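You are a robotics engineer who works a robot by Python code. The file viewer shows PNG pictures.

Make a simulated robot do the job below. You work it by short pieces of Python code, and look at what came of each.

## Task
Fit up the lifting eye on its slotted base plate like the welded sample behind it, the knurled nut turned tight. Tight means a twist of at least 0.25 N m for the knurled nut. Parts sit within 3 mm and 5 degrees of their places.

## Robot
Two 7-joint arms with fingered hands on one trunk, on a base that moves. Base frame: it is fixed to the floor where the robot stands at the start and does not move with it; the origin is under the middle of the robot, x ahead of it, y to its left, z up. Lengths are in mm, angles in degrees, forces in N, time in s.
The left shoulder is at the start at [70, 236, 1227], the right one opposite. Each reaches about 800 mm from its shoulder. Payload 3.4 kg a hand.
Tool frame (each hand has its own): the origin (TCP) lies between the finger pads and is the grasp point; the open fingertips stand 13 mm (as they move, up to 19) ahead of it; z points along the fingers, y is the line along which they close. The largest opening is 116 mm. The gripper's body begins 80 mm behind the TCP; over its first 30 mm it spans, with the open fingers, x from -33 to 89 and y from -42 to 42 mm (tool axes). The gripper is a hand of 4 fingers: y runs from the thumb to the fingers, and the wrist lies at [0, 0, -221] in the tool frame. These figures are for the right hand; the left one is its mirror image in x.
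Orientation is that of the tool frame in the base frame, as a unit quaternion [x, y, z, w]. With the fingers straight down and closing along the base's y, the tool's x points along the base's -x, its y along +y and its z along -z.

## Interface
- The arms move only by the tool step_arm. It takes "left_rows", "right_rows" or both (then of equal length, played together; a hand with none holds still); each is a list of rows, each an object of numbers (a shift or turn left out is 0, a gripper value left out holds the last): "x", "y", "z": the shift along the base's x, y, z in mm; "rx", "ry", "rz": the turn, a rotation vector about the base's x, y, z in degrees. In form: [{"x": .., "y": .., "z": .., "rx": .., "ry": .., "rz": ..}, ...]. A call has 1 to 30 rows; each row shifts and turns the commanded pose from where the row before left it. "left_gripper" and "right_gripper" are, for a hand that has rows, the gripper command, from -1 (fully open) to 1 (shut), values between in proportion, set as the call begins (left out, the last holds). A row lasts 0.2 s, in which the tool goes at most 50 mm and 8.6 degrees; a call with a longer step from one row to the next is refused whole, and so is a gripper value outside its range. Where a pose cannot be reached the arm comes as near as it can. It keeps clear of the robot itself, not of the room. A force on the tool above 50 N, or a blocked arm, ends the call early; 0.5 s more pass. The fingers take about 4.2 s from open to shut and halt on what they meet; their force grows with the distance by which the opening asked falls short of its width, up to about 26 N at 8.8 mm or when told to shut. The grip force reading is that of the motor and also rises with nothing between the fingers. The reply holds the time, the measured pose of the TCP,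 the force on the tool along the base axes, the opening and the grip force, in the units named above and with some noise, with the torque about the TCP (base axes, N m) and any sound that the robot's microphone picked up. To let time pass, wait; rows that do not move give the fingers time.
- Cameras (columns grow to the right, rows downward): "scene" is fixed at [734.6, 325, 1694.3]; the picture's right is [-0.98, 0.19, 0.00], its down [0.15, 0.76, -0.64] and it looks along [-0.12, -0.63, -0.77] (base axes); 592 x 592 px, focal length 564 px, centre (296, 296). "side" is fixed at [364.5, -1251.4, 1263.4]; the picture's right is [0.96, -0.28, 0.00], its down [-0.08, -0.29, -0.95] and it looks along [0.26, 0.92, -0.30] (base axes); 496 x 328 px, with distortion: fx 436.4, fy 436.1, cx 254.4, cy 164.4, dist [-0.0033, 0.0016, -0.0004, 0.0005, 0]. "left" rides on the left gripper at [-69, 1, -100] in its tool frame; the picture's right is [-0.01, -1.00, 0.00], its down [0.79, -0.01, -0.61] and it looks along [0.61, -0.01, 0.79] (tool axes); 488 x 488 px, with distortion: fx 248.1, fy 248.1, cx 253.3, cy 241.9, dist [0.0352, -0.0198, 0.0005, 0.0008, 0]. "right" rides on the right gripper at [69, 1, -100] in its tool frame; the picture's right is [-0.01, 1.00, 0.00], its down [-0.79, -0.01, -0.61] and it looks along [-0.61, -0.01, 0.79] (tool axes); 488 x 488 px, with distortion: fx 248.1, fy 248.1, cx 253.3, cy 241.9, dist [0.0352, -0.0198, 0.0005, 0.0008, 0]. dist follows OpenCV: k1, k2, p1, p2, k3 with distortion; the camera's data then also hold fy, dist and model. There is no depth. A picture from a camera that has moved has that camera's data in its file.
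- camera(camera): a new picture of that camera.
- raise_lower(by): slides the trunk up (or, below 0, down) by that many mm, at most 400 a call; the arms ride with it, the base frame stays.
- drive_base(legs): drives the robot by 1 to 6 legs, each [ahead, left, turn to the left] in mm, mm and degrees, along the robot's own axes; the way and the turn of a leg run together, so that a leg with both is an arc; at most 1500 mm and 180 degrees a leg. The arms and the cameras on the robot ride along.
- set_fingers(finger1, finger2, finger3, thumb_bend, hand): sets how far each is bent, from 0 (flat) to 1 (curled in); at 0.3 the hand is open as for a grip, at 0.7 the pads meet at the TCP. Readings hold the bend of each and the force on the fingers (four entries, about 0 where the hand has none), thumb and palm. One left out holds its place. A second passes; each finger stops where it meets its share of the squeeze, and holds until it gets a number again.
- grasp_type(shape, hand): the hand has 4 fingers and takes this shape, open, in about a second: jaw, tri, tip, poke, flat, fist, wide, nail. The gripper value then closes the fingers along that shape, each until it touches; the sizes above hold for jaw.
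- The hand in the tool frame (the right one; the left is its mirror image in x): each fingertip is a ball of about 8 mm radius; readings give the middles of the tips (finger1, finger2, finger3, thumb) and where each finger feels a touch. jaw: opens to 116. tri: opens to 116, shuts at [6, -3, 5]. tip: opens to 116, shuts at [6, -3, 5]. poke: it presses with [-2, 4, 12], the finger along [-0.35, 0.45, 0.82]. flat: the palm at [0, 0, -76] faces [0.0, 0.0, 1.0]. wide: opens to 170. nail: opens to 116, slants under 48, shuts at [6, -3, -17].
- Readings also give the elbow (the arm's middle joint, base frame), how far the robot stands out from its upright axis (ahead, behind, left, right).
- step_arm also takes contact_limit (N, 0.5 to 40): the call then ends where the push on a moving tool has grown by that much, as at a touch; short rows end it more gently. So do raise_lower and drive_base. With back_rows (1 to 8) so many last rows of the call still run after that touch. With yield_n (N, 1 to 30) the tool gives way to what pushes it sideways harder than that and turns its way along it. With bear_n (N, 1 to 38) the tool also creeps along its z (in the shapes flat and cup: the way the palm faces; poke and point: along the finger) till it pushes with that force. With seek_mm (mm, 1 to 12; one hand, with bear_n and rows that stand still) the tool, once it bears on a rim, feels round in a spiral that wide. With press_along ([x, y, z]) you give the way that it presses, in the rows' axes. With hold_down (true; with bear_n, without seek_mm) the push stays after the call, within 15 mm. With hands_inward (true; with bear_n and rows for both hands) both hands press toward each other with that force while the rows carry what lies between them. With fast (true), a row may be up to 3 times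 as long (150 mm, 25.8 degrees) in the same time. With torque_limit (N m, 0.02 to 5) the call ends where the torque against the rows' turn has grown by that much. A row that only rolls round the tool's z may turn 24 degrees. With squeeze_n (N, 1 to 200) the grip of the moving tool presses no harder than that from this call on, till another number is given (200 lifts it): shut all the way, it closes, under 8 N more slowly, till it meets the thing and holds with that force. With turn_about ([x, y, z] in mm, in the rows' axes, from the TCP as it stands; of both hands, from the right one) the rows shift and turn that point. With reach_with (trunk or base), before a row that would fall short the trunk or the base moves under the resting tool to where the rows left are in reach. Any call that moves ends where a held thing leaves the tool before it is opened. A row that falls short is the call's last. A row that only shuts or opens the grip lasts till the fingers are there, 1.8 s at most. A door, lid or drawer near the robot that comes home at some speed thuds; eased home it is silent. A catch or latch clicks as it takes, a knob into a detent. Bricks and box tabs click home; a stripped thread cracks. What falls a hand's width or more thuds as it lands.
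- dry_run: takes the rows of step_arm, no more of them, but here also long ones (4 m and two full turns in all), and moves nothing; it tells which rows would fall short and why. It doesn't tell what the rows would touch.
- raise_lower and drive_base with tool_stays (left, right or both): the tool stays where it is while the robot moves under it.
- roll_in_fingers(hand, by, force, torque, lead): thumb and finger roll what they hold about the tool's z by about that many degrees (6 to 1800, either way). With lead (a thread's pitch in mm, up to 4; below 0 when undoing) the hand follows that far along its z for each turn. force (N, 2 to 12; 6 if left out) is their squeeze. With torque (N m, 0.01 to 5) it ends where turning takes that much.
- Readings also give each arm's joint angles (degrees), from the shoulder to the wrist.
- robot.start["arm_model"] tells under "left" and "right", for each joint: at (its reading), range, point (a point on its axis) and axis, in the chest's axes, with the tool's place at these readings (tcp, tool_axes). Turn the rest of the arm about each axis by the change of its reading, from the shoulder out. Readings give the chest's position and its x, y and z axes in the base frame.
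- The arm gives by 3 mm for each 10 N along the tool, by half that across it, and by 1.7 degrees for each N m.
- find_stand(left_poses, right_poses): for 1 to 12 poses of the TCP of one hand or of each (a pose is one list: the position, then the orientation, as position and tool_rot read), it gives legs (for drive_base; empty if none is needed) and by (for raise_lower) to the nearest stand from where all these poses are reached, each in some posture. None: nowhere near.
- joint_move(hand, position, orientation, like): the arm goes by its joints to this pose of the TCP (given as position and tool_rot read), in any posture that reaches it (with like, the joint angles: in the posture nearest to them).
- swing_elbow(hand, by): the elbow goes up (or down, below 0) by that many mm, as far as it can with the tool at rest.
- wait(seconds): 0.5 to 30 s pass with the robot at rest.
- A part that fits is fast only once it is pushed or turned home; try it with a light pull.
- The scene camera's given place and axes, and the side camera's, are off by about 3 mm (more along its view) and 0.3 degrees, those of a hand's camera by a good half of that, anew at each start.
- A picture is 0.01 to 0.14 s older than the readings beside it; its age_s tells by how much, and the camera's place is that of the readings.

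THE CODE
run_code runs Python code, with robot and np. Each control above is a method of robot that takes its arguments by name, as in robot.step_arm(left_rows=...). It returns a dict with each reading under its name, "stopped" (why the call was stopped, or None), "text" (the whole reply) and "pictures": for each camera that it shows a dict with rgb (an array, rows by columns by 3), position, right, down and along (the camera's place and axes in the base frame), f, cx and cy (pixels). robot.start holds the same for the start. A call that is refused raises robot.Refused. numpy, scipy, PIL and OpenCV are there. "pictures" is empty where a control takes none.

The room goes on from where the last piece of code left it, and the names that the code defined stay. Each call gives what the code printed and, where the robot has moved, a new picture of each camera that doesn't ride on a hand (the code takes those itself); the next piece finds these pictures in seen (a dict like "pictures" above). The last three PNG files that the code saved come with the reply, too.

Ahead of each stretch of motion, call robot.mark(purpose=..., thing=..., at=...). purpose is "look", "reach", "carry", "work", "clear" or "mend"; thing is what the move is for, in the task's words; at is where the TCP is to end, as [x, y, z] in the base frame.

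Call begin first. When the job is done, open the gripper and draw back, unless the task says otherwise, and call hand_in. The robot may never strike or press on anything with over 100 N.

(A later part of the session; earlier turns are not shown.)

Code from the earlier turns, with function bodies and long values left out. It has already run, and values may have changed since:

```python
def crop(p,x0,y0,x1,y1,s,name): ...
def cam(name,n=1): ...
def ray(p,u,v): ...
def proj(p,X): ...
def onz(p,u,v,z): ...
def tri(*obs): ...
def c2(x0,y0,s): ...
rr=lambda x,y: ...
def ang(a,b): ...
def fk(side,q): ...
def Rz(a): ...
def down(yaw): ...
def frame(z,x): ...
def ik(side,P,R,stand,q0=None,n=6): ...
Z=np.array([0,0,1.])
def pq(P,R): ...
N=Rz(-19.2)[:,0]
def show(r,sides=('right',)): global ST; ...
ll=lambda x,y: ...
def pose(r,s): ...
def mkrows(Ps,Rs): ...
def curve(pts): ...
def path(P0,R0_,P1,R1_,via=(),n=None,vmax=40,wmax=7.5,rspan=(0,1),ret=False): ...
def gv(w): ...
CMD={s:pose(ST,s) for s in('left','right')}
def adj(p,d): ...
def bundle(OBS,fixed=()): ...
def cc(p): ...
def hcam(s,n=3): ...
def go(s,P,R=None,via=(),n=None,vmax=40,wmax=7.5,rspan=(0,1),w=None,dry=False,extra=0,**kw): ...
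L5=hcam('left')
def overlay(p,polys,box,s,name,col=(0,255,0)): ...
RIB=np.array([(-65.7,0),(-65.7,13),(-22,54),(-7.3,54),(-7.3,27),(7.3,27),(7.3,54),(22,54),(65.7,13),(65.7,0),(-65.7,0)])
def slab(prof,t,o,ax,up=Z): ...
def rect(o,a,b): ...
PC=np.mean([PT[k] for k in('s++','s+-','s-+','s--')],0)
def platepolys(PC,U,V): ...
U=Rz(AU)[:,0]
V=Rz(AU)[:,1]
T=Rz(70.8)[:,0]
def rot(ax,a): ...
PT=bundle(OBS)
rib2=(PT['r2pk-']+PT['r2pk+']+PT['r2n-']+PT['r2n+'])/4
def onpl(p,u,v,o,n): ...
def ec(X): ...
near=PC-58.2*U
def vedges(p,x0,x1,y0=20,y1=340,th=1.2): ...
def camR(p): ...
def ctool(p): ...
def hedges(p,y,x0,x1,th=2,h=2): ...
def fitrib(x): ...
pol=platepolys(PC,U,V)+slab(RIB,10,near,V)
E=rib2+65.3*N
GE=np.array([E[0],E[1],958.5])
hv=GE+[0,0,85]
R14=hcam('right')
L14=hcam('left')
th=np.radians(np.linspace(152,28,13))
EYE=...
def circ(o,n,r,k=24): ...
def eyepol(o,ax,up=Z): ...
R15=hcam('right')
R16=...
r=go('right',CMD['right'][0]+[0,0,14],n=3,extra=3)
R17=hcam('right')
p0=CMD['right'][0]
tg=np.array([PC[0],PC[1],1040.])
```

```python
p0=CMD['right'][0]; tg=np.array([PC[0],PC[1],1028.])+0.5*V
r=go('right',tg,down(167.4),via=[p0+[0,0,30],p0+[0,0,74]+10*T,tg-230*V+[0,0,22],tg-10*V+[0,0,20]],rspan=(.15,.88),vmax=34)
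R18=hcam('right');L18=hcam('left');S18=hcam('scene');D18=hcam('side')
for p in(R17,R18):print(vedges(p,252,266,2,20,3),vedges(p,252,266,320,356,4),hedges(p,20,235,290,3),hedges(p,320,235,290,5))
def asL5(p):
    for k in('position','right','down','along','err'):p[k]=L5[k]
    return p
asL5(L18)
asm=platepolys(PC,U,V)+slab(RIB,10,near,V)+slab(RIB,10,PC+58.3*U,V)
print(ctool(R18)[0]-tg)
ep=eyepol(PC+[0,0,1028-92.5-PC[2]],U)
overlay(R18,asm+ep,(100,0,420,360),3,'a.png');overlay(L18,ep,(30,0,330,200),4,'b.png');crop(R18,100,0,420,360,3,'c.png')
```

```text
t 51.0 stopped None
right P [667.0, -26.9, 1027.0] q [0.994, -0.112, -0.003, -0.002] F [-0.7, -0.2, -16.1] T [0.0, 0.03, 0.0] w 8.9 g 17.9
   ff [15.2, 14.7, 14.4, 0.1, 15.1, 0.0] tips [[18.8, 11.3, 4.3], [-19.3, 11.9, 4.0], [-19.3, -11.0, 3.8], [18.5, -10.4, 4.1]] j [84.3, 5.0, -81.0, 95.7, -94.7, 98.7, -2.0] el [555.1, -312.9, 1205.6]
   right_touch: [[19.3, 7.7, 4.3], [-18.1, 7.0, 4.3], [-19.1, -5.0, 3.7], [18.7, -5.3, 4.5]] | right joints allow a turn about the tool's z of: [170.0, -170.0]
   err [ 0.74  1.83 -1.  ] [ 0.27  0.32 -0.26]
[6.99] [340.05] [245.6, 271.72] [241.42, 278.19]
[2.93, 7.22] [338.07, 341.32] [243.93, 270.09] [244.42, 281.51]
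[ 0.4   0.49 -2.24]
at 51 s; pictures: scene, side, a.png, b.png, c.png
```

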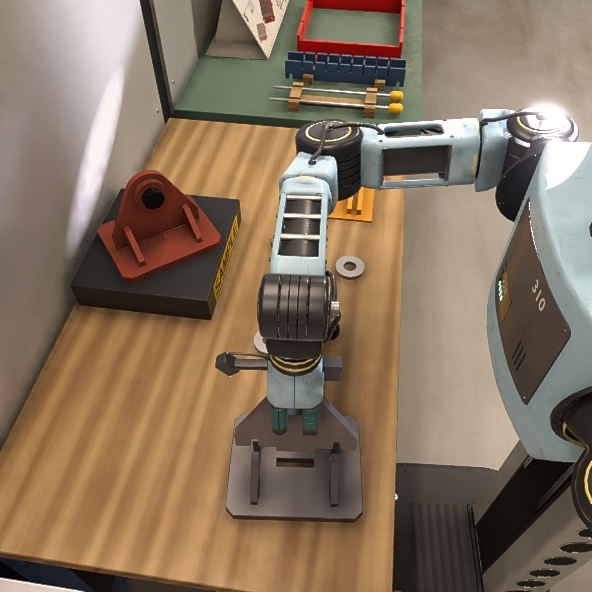

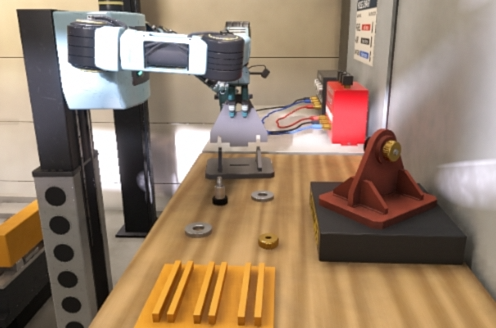

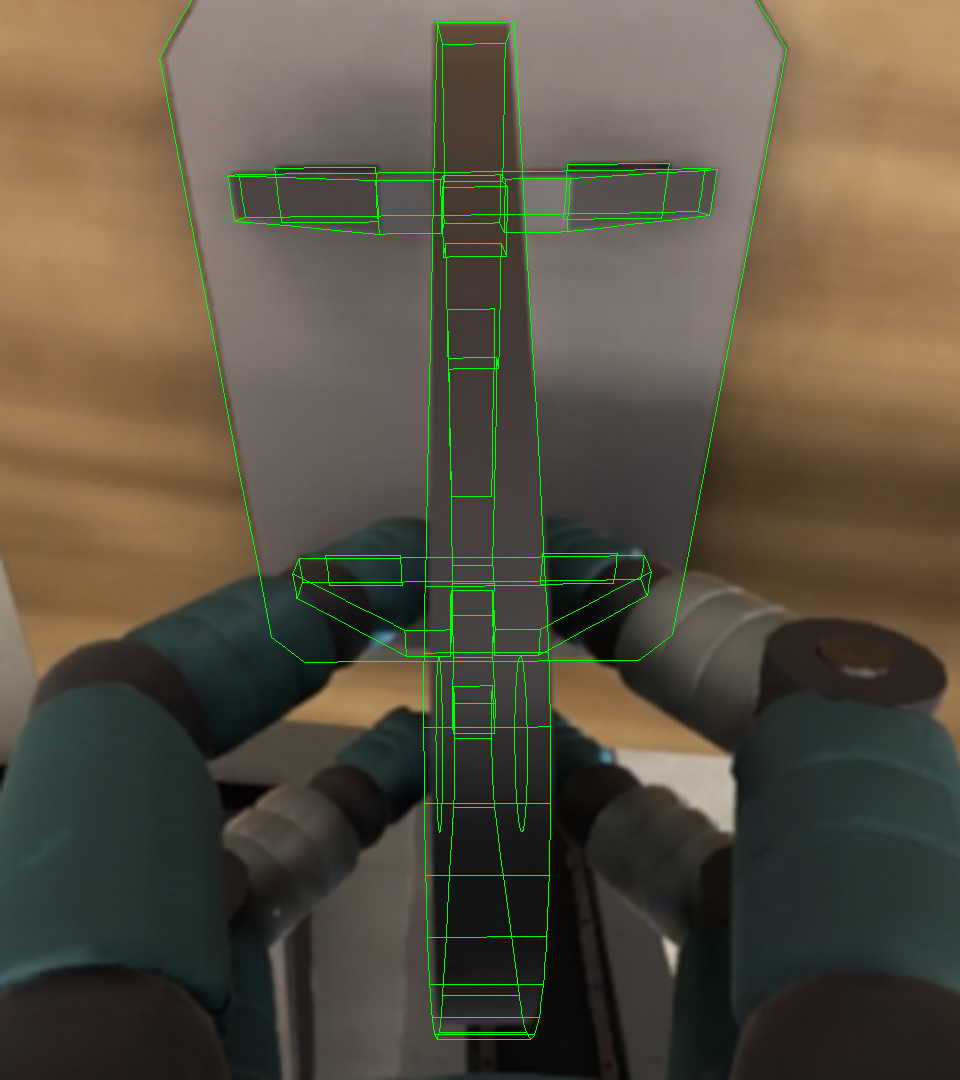

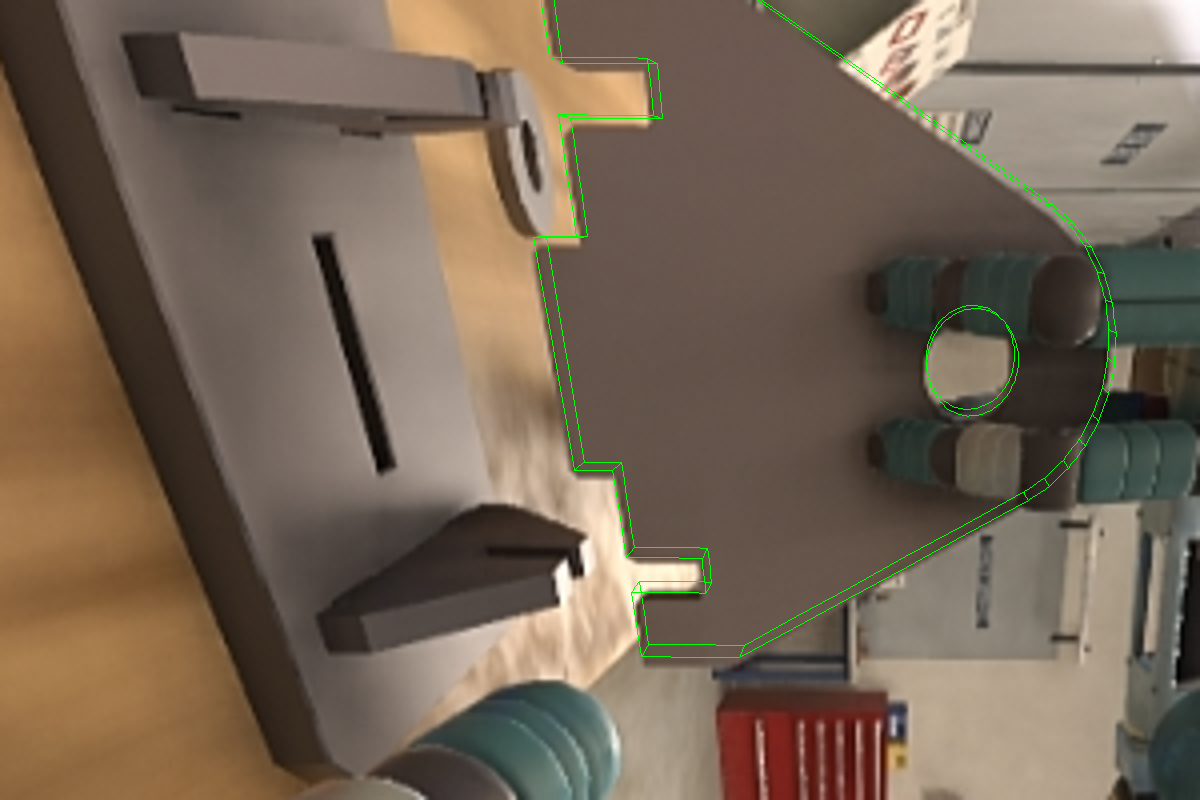

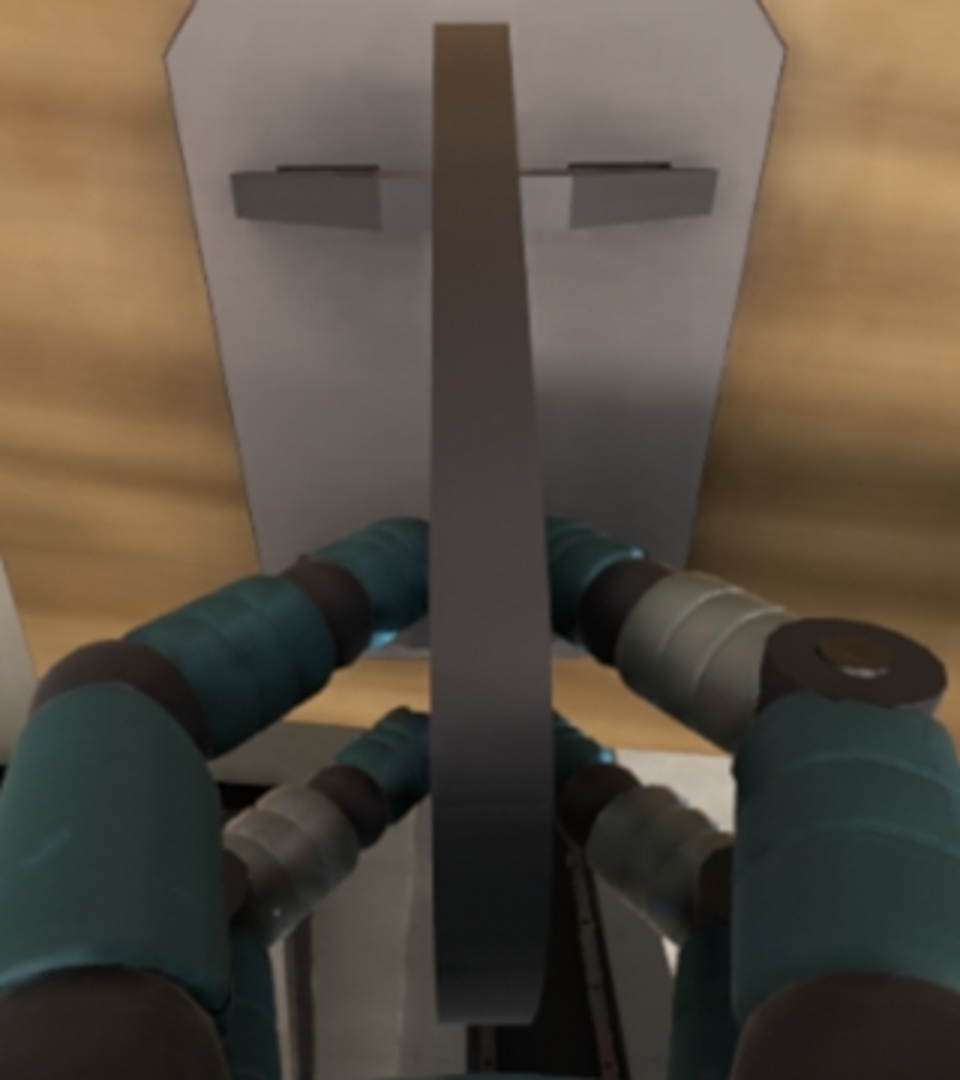

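```python
p0=CMD['right'][0]; d=1.0*U-1.0*V
r=go('right',p0+d-33*Z,via=[p0+d-6*Z],n=8,contact_limit=7)
R19=hcam('right');L19=asL5(hcam('left'))
zz=CMD['right'][0][2]-93.3
ep=eyepol(PC+[0,0,zz-PC[2]],U)
overlay(R19,asm+ep,(100,0,420,360),3,'a.png');overlay(L19,ep,(30,0,330,200),4,'b.png');crop(L19,30,0,230,200,5,'c.png')
```

```text
t 53.2 stopped None
right P [666.8, -30.0, 994.5] q [0.994, -0.112, -0.003, -0.002] F [0.0, 0.0, -15.8] T [0.0, -0.03, 0.0] w 8.4 g 18.4
   ff [14.7, 15.0, 15.0, 0.0, 14.3, 0.0] tips [[18.8, 11.3, 4.3], [-18.8, 10.9, 4.1], [-19.3, -11.0, 3.8], [18.5, -10.4, 4.1]] j [81.5, 5.7, -84.2, 95.8, -97.7, 95.5, -2.6] el [553.0, -314.4, 1191.3]
   right_touch: [[19.6, 6.3, 3.5], [-19.1, 5.8, 4.1], [-19.0, -5.4, 4.0], [19.3, -5.5, 4.3]] | right joints allow a turn about the tool's z of: [180.0, -170.0]
   err [-0.22 -0.08 -0.5 ] [ 0.27  0.32 -0.26]
at 53 s; pictures: scene, side, a.png, b.png, c.png
```

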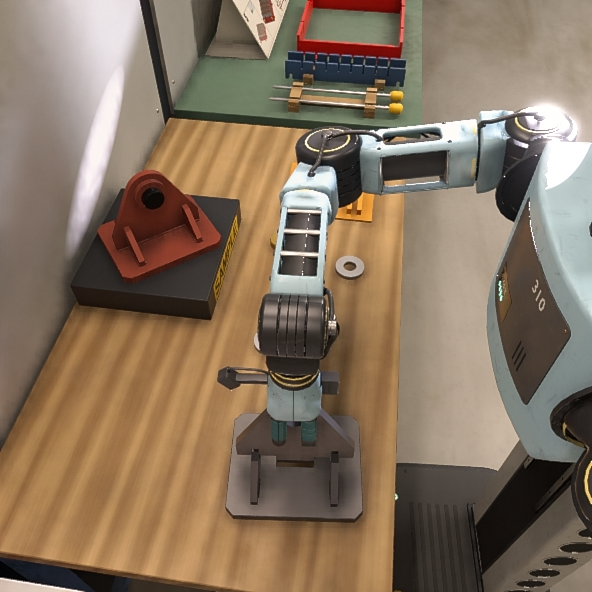

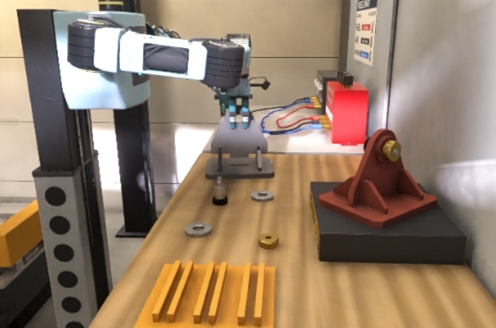

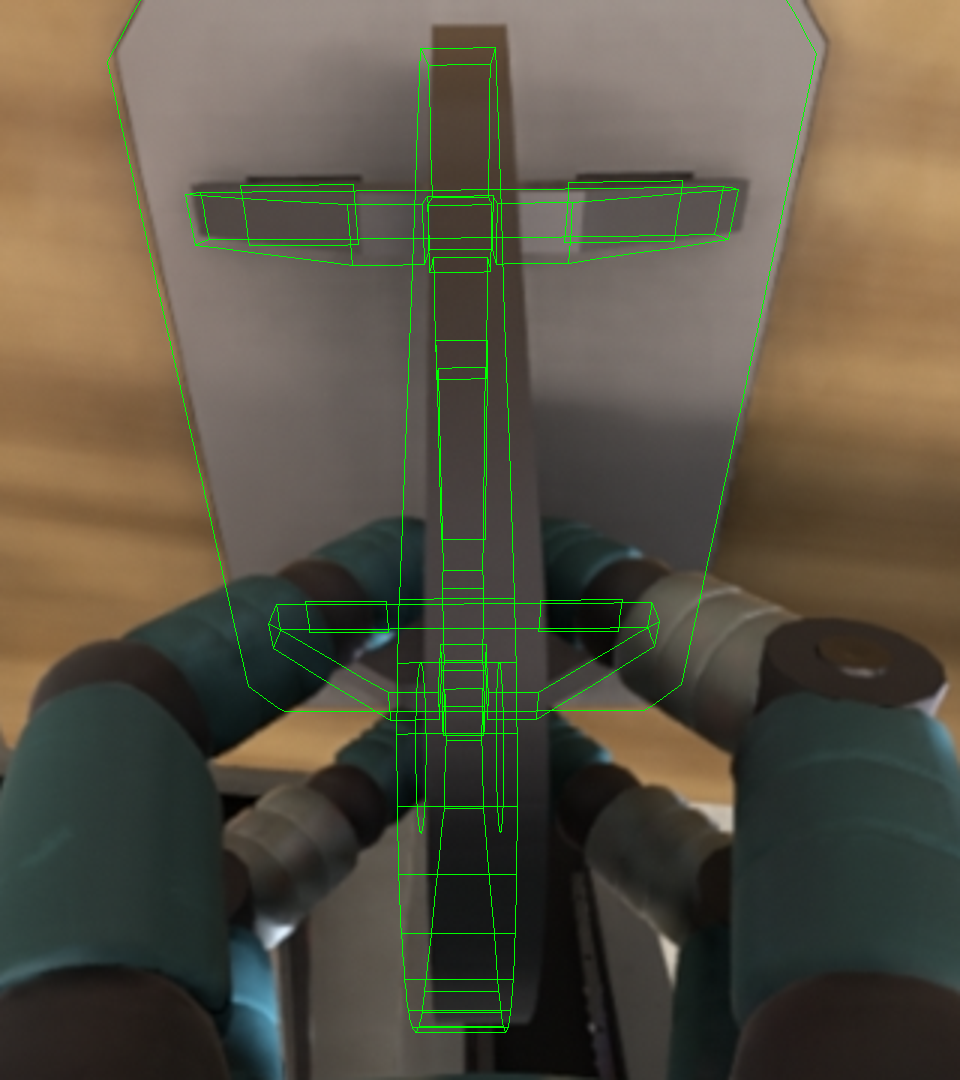

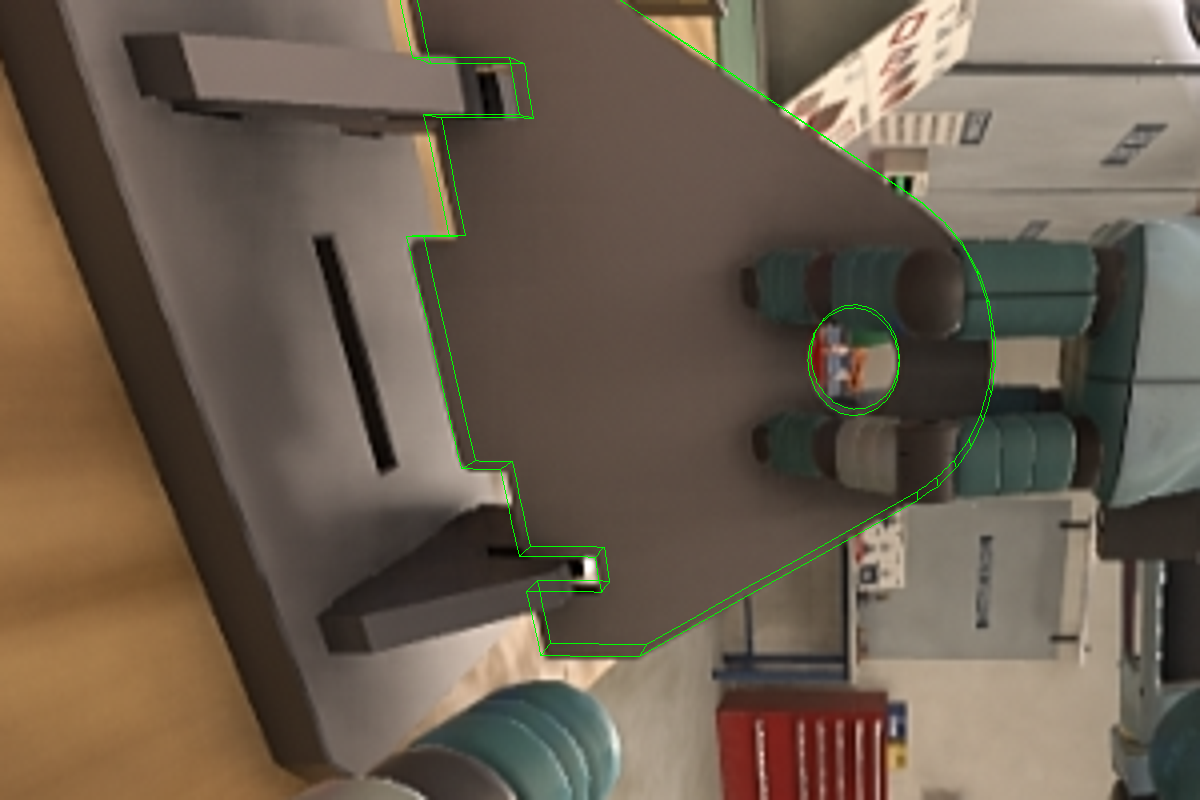

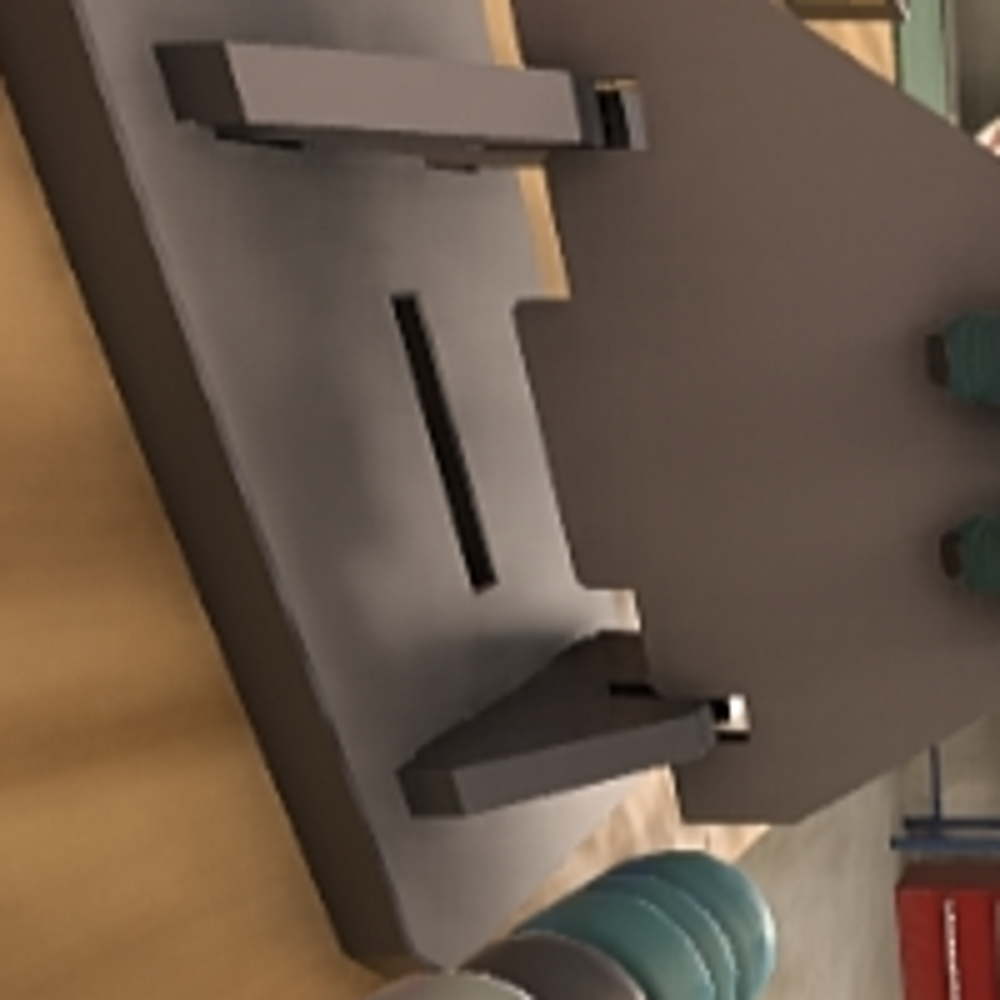

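```python
rows=[dict(z=-z) for z in(3,5,5,5,4,3,3,3,3,2,2,1.5,1.5,1.5)]
rows[0].update(x=float(.3*V[0]),y=float(.3*V[1]))
r=robot.step_arm(right_rows=rows,contact_limit=19);show(r)
R20=hcam('right');L20=asL5(hcam('left'))
ep=eyepol(PC,U)
overlay(R20,asm+ep,(100,0,420,360),3,'a.png');overlay(L20,ep,(30,0,330,200),4,'b.png');crop(L20,30,0,230,200,5,'c.png');print(ctool(R20)[0])
```

```text
t 56.2 stopped None
right P [666.4, -27.9, 955.0] q [0.994, -0.111, -0.003, -0.001] F [0.0, -0.2, -9.5] T [-0.02, 0.01, 0.0] w 8.3 g 17.8
   ff [16.0, 15.9, 15.4, 0.0, 16.0, 0.1] tips [[19.9, 10.2, 5.1], [-18.8, 10.9, 4.1], [-19.3, -11.0, 3.8], [19.2, -12.2, 4.0]] j [78.4, 5.9, -87.9, 94.8, -101.3, 91.6, -3.3] el [552.2, -312.0, 1176.7]
   right_touch: [[18.8, 5.8, 4.5], [-19.4, 5.3, 3.7], [-19.4, -5.7, 4.9], [18.6, -6.3, 3.9]] | right joints allow a turn about the tool's z of: [180.0, -170.0]
[667.57 -30.13 955.2 ]
at 56 s; pictures: scene, side, a.png, b.png, c.png
```

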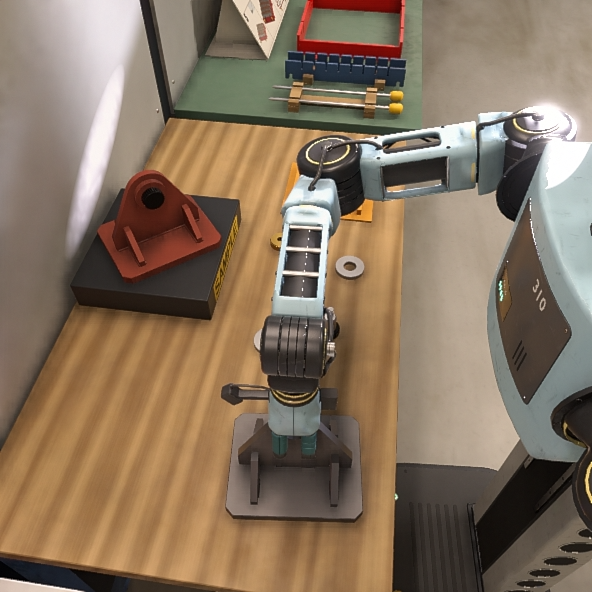

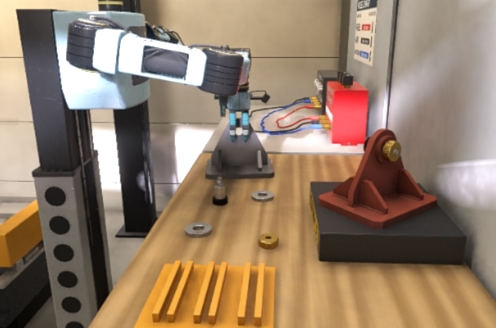

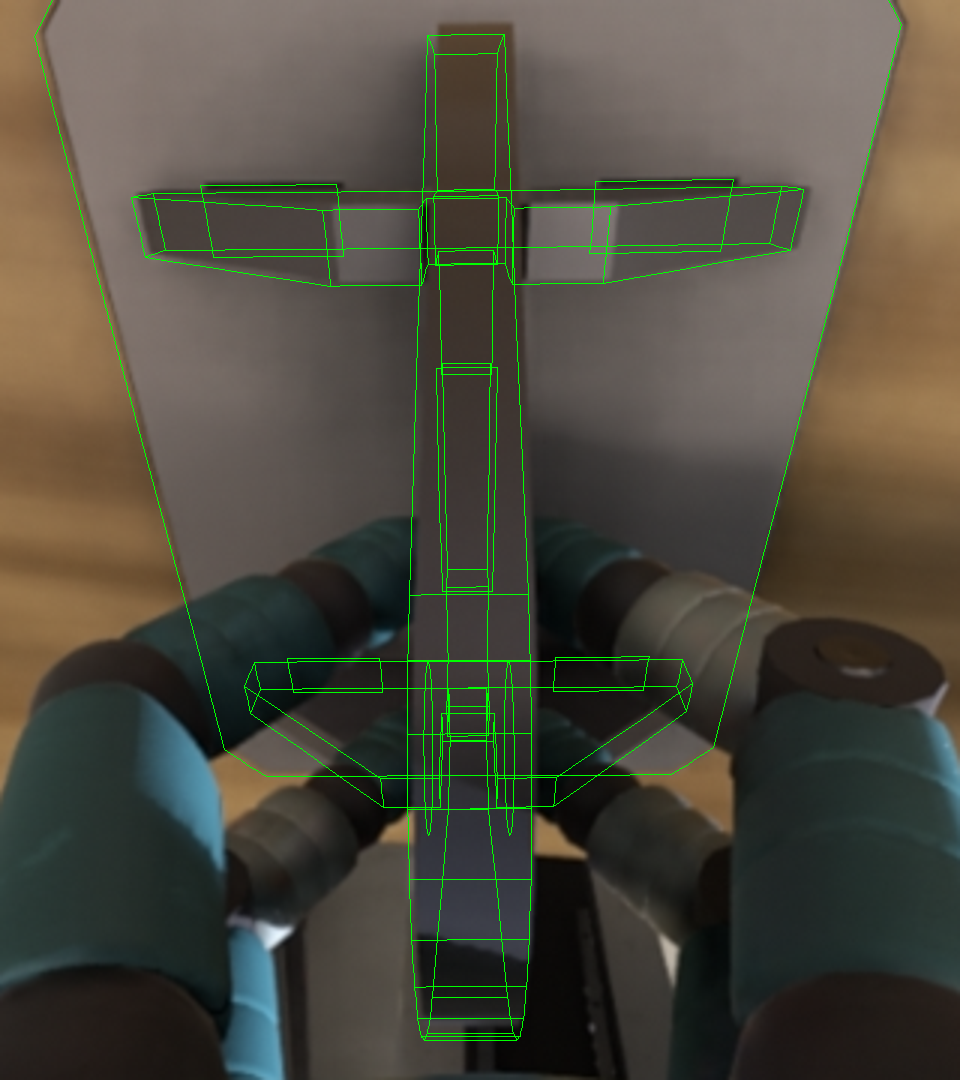

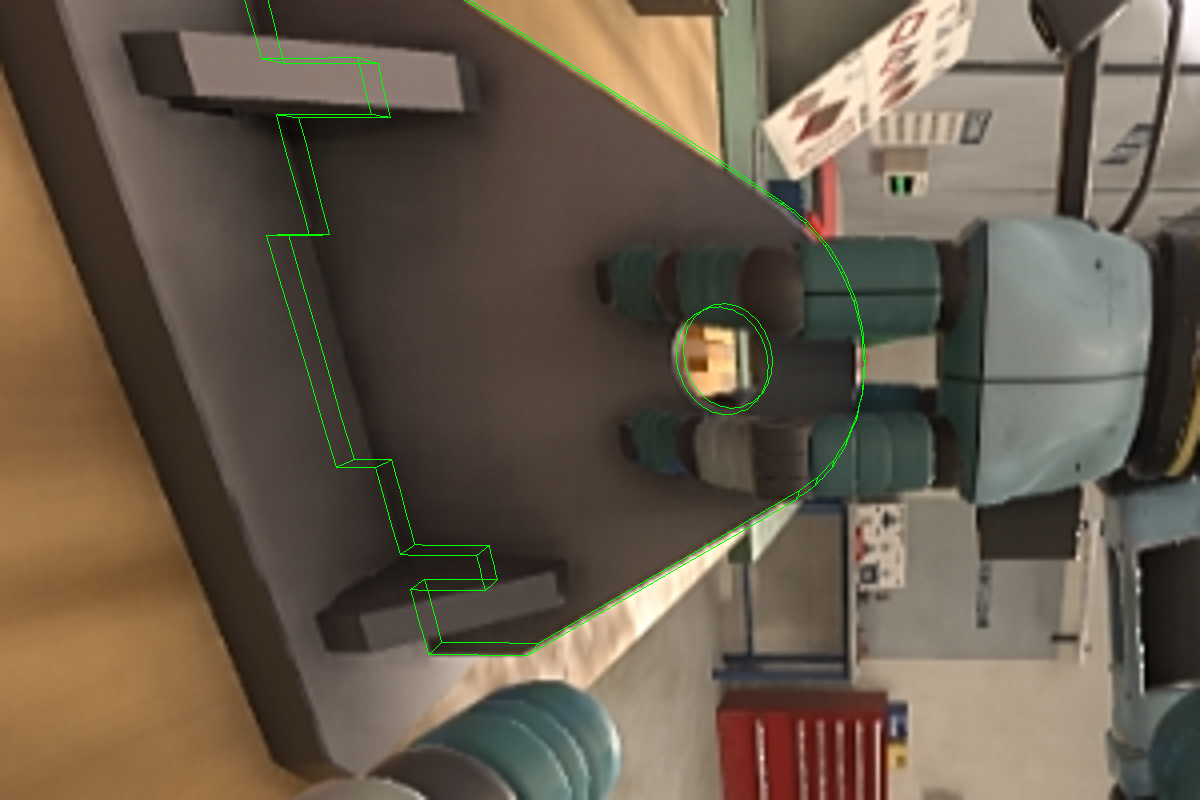

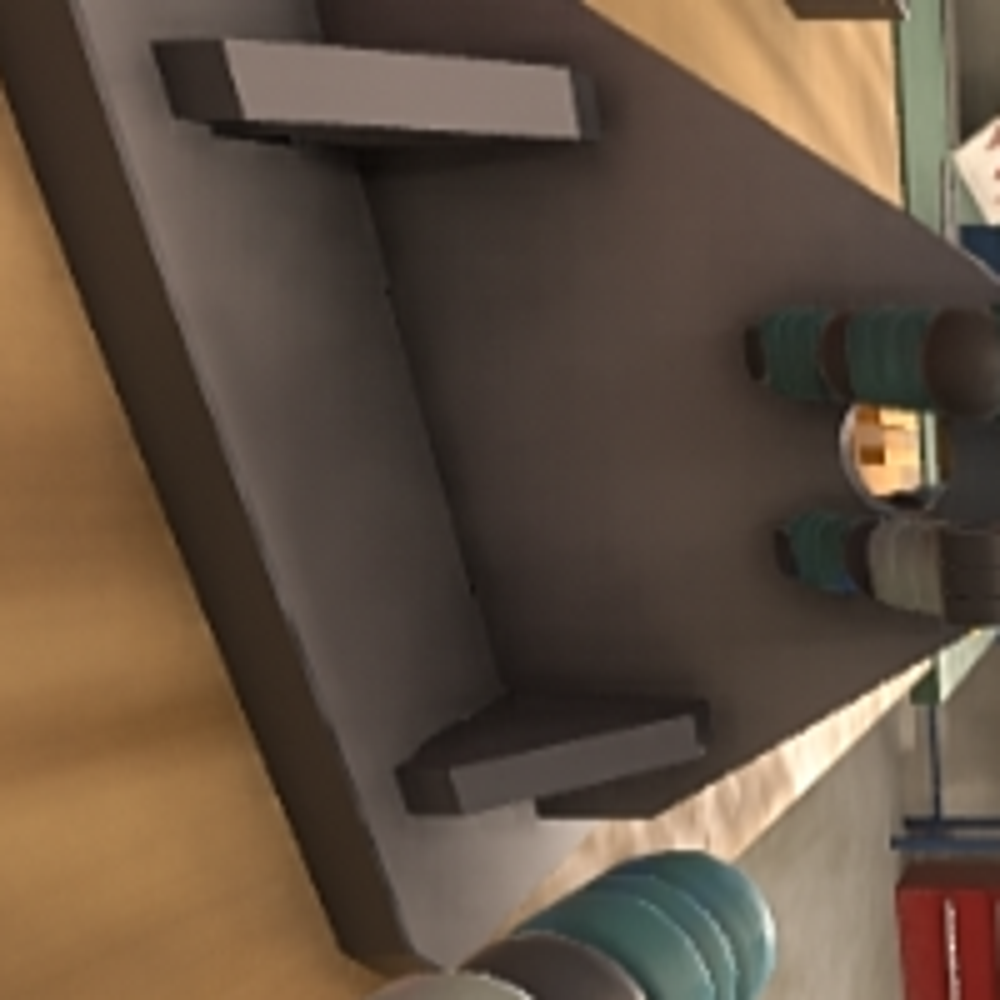

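```python
robot.mark(purpose='work',thing='lifting eye plate, pressed home',at=[float(PC[0]),float(PC[1]),954])
r=robot.step_arm(right_rows=[dict(z=-2),dict(z=-2),dict(z=-1.5)],contact_limit=16);show(r)
robot.mark(purpose='clear',thing='lifting eye plate',at=[float(PC[0]),float(PC[1]),1040])
r=robot.step_arm(right_rows=[dict(z=2),dict(z=2)],right_gripper=gv(70));show(r)
R21=hcam('right');crop(R21,100,0,420,360,3,'a.png');print(ctool(R21)[0])
```

```text
t 57.1 stopped None
right P [667.2, -29.1, 955.4] q [0.994, -0.111, -0.002, -0.001] F [-1.2, -1.9, 6.1] T [-0.04, 0.02, 0.05] w 8.4 g 17.9
   ff [17.9, 18.1, 16.2, 0.0, 17.5, 0.0] tips [[18.8, 11.7, 3.8], [-18.8, 10.9, 4.1], [-18.5, -9.8, 4.9], [19.5, -9.8, 4.2]] j [78.3, 5.7, -88.0, 94.3, -101.4, 91.5, -3.6] el [550.4, -312.6, 1172.5]
   right_touch: [[19.2, 6.5, 4.4], [-18.6, 7.3, 3.6], [-19.1, -6.2, 3.4], [19.3, -4.9, 4.2]] | right joints allow a turn about the tool's z of: [180.0, -170.0]
t 58.3 stopped None
right P [665.9, -29.8, 951.5] q [0.994, -0.112, -0.003, -0.001] F [0.2, -0.9, 0.0] T [-0.02, 0.01, 0.0] w 69.7 g 0.1
   ff [0.0, 0.0, 0.0, 0.0, 0.1, 0.0] tips [[19.6, 42.0, 5.6], [-18.8, 42.1, 5.2], [-18.5, -41.3, 4.7], [19.5, -42.9, 5.2]] j [78.1, 5.8, -88.3, 94.6, -101.6, 91.2, -3.4] el [553.4, -313.4, 1175.3]
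   right joints allow a turn about the tool's z of: [180.0, -170.0]
[666.49 -29.63 950.54]
at 58 s; pictures: scene, side, a.png
```

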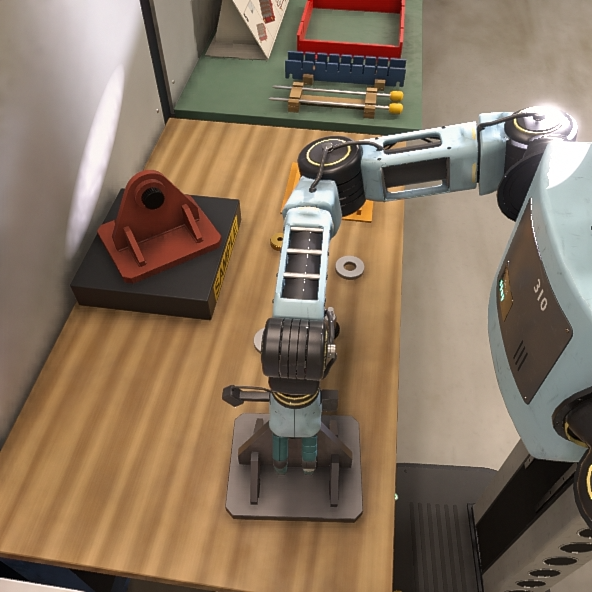

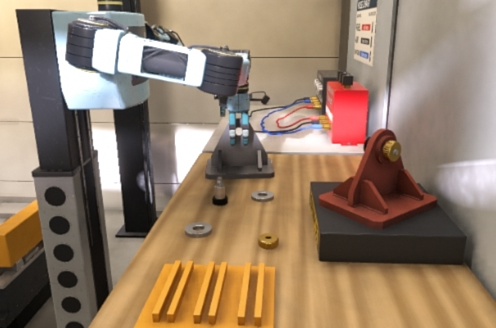

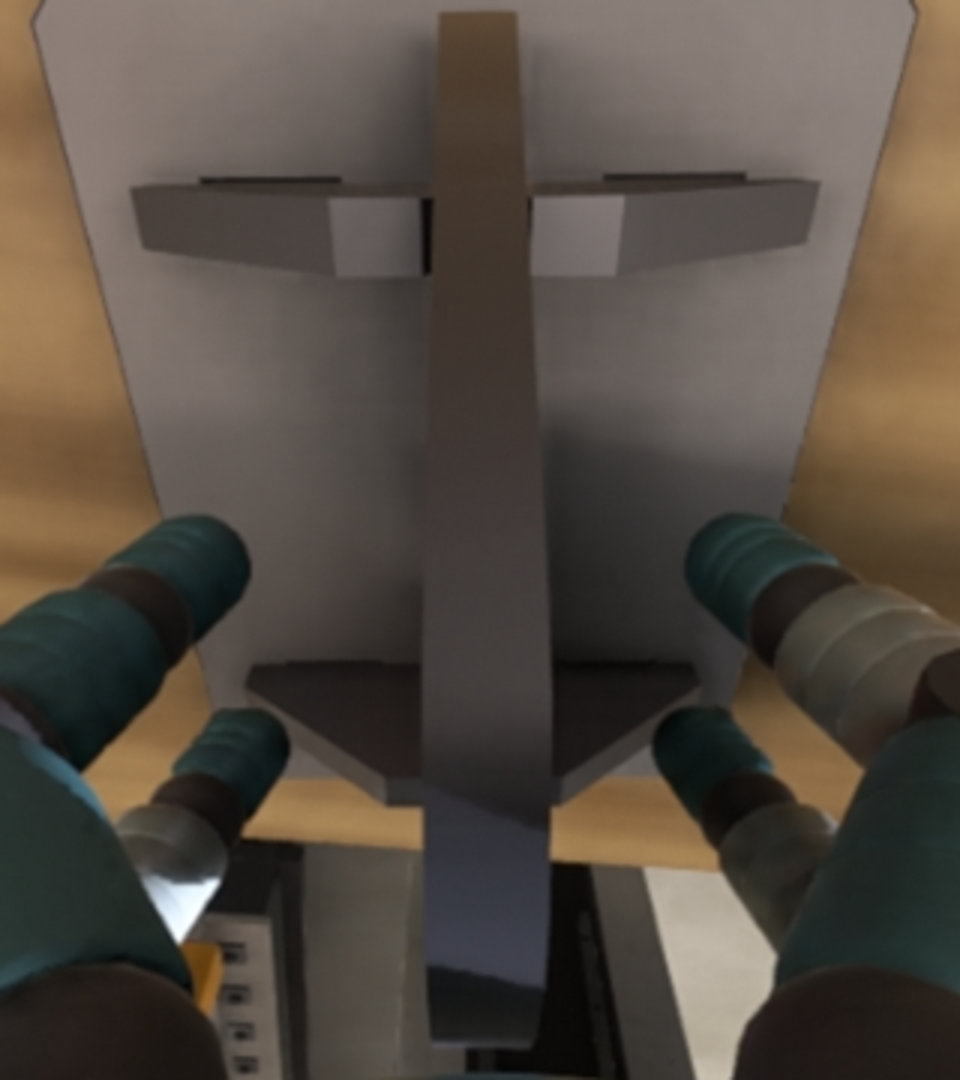

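```python
CMD['right']=(np.array([666.7,-29.6,951.]),CMD['right'][1])
w2=PT['w2'];print(w2,PT['pin'],PT['w1'],PT['nut'])
robot.mark(purpose='reach',thing='first ring (cheek washer)',at=[float(w2[0]),float(w2[1]),863])
p0=CMD['right'][0];hv=np.array([w2[0],w2[1],915.])
via=[p0+[0,0,70],p0+[0,0,115]-5*V,hv+[0,0,130]+40*V]
Ps,_=path(*CMD['right'],hv,down(167.25),via=via,ret=True);print(np.c_[(Ps-PC)@V,Ps[:,2]].T)
r=go('right',hv,down(167.25),via=via)
R22=hcam('right');L22=asL5(hcam('left'));S22=hcam('scene');D22=hcam('side')
crop(R22,80,20,440,360,3,'a.png');overlay(L22,ep,(30,0,330,200),4,'b.png');crop(D22,200,120,300,220,9,'c.png')
```

```text
[ 666.88 -268.23  858.34] [ 556.56 -270.58  916.75] [ 480.17 -414.9   857.94] [ 604.21 -510.67  865.66]
[[  -0.26   -0.28   -0.47   -1.45  -15.4   -50.79  -86.39 -121.58 -154.31 -182.   -203.78 -220.39 -229.15 -232.96]
 [ 951.    963.34  988.03 1025.04 1055.11 1058.83 1056.81 1051.05 1036.12 1012.44  982.8   949.8   926.74  915.  ]]
t 61.9 stopped None
right P [665.4, -266.6, 916.6] q [0.994, -0.112, -0.003, -0.001] F [-0.1, -0.8, -0.2] T [0.0, 0.01, -0.02] w 70.4 g 0.1
   ff [0.0, 0.0, 0.0, 0.0, 0.1, 0.1] tips [[18.7, 43.1, 4.5], [-18.8, 43.7, 5.4], [-19.5, -43.9, 5.2], [19.5, -42.9, 5.2]] j [75.3, 46.6, -88.5, 108.6, -102.3, 84.5, -29.4] el [439.9, -473.4, 1175.7]
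   right joints allow a turn about the tool's z of: [200.0, -140.0]
   err [-1.48  1.63  1.6 ] [ 0.15  0.33 -0.11]
at 62 s; pictures: scene, side, a.png, b.png, c.png
```

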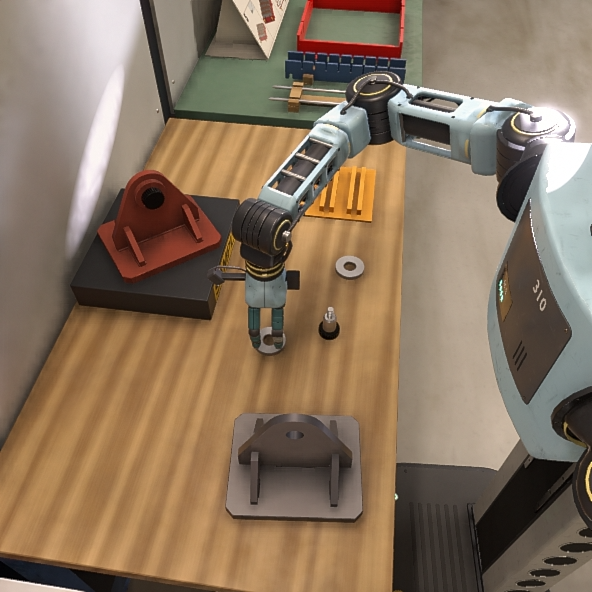

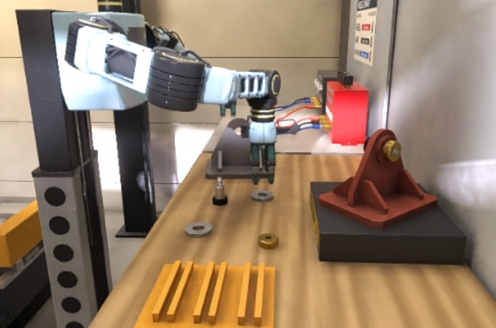

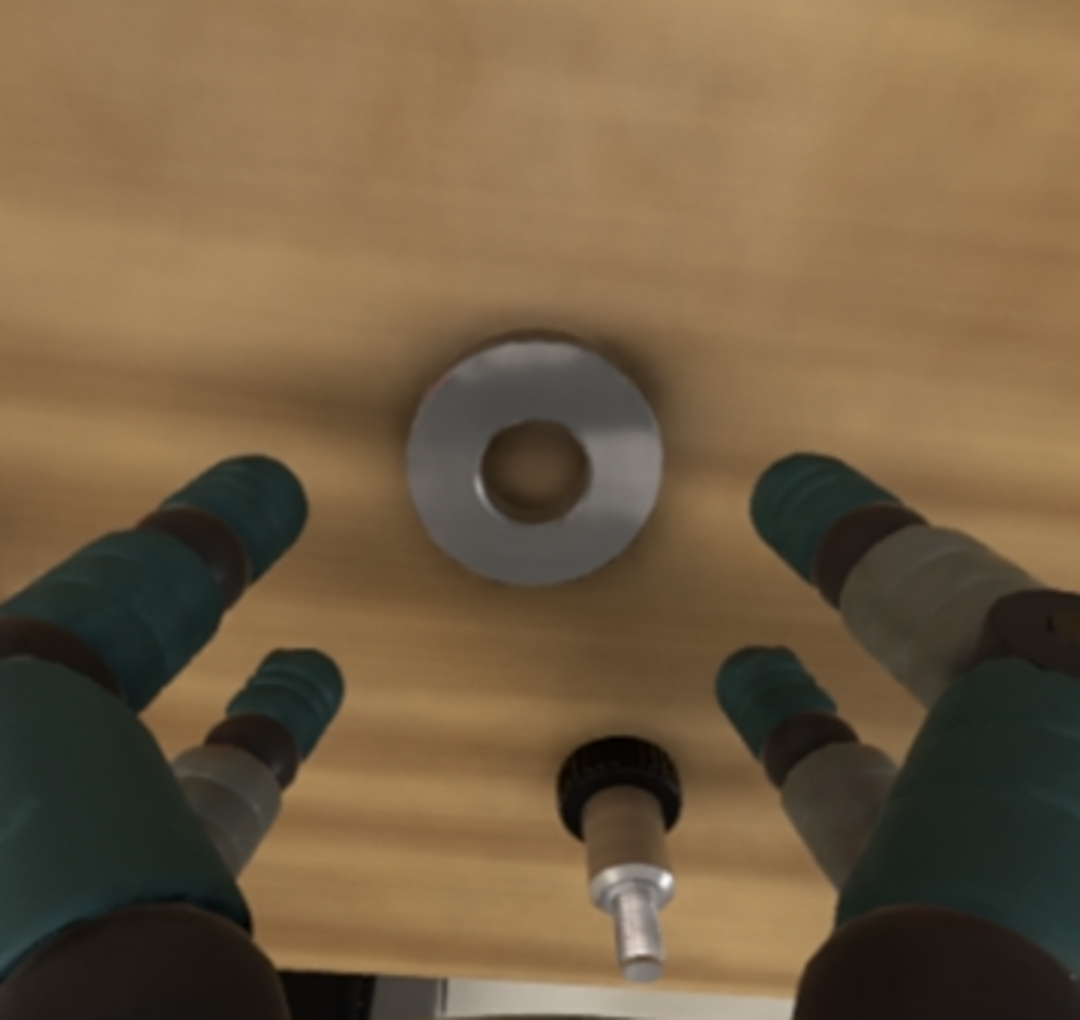

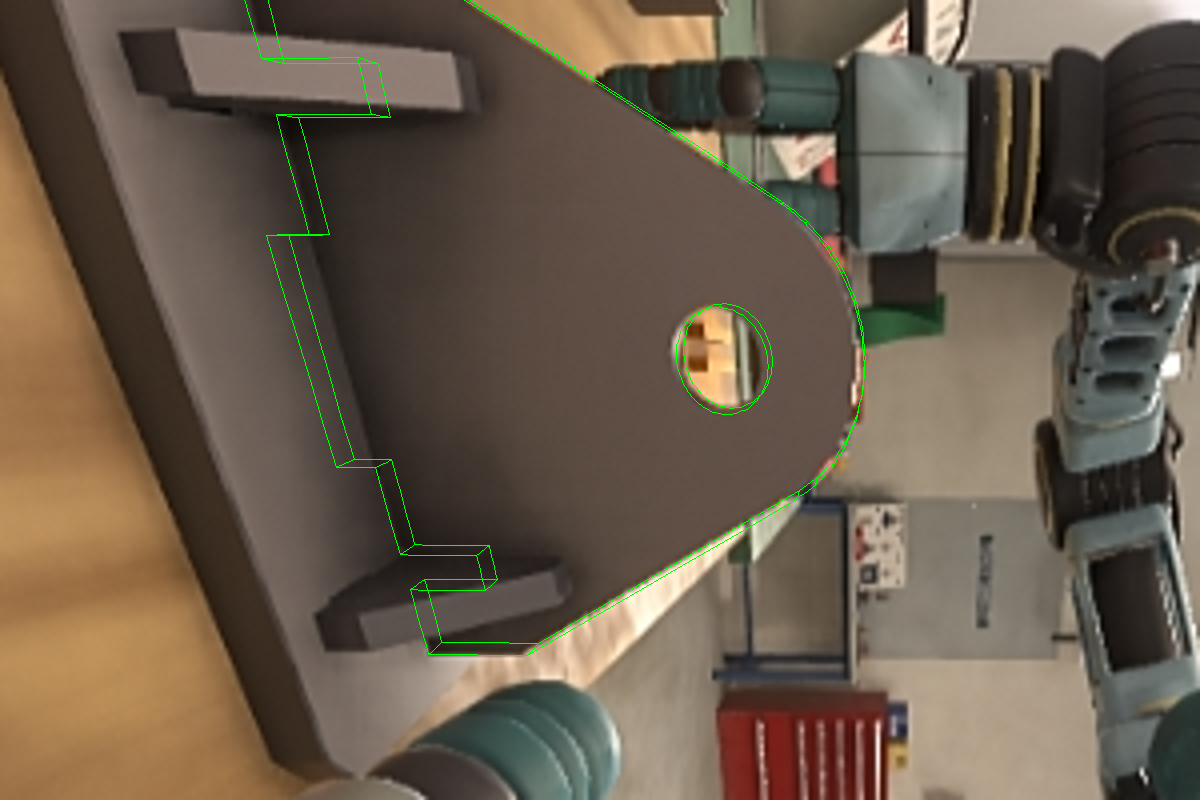

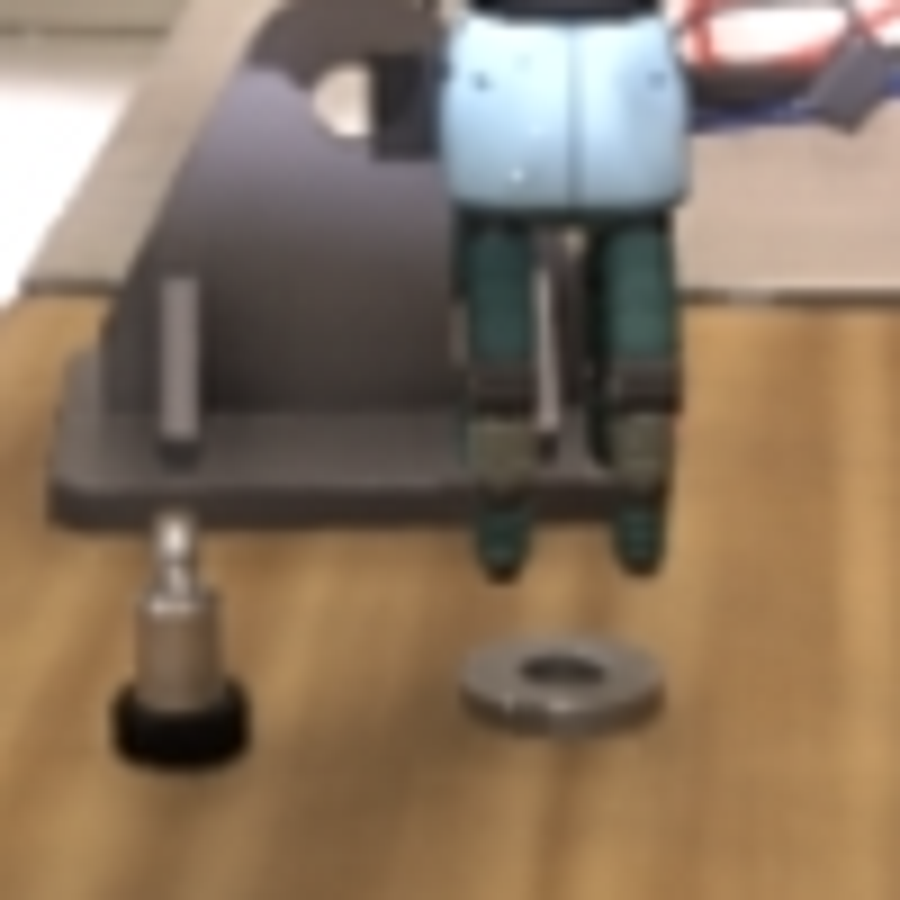

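```python
r=robot.grasp_type(shape='tip',hand='right');show(r);print(r['right_bend'])
R23=hcam('right');L23=asL5(hcam('left'));D23=hcam('side');S23=hcam('scene')
crop(R23,0,0,488,488,2,'a.png');crop(S23,200,240,360,390,6,'b.png');crop(D23,210,110,310,210,9,'c.png')
```

```text
t 62.8 stopped None
right P [667.4, -266.0, 915.1] q [0.994, -0.112, -0.003, -0.001] F [0.5, 0.2, 0.1] T [0.03, 0.02, 0.0] w 115.9 g 0.0
   ff [0.0, 0.0, 0.1, 0.0, 0.1, 0.0] tips [[18.9, 64.4, 4.8], [-18.8, 66.8, 4.8], [-18.4, -64.8, 4.7], [18.7, -66.4, 4.7]] j [75.2, 46.4, -88.5, 108.2, -102.4, 84.4, -29.5] el [441.1, -468.4, 1172.8]
   
[0.3, 0.3, 0.3, 0.29]
at 63 s; pictures: scene, side, a.png, b.png, c.png
```

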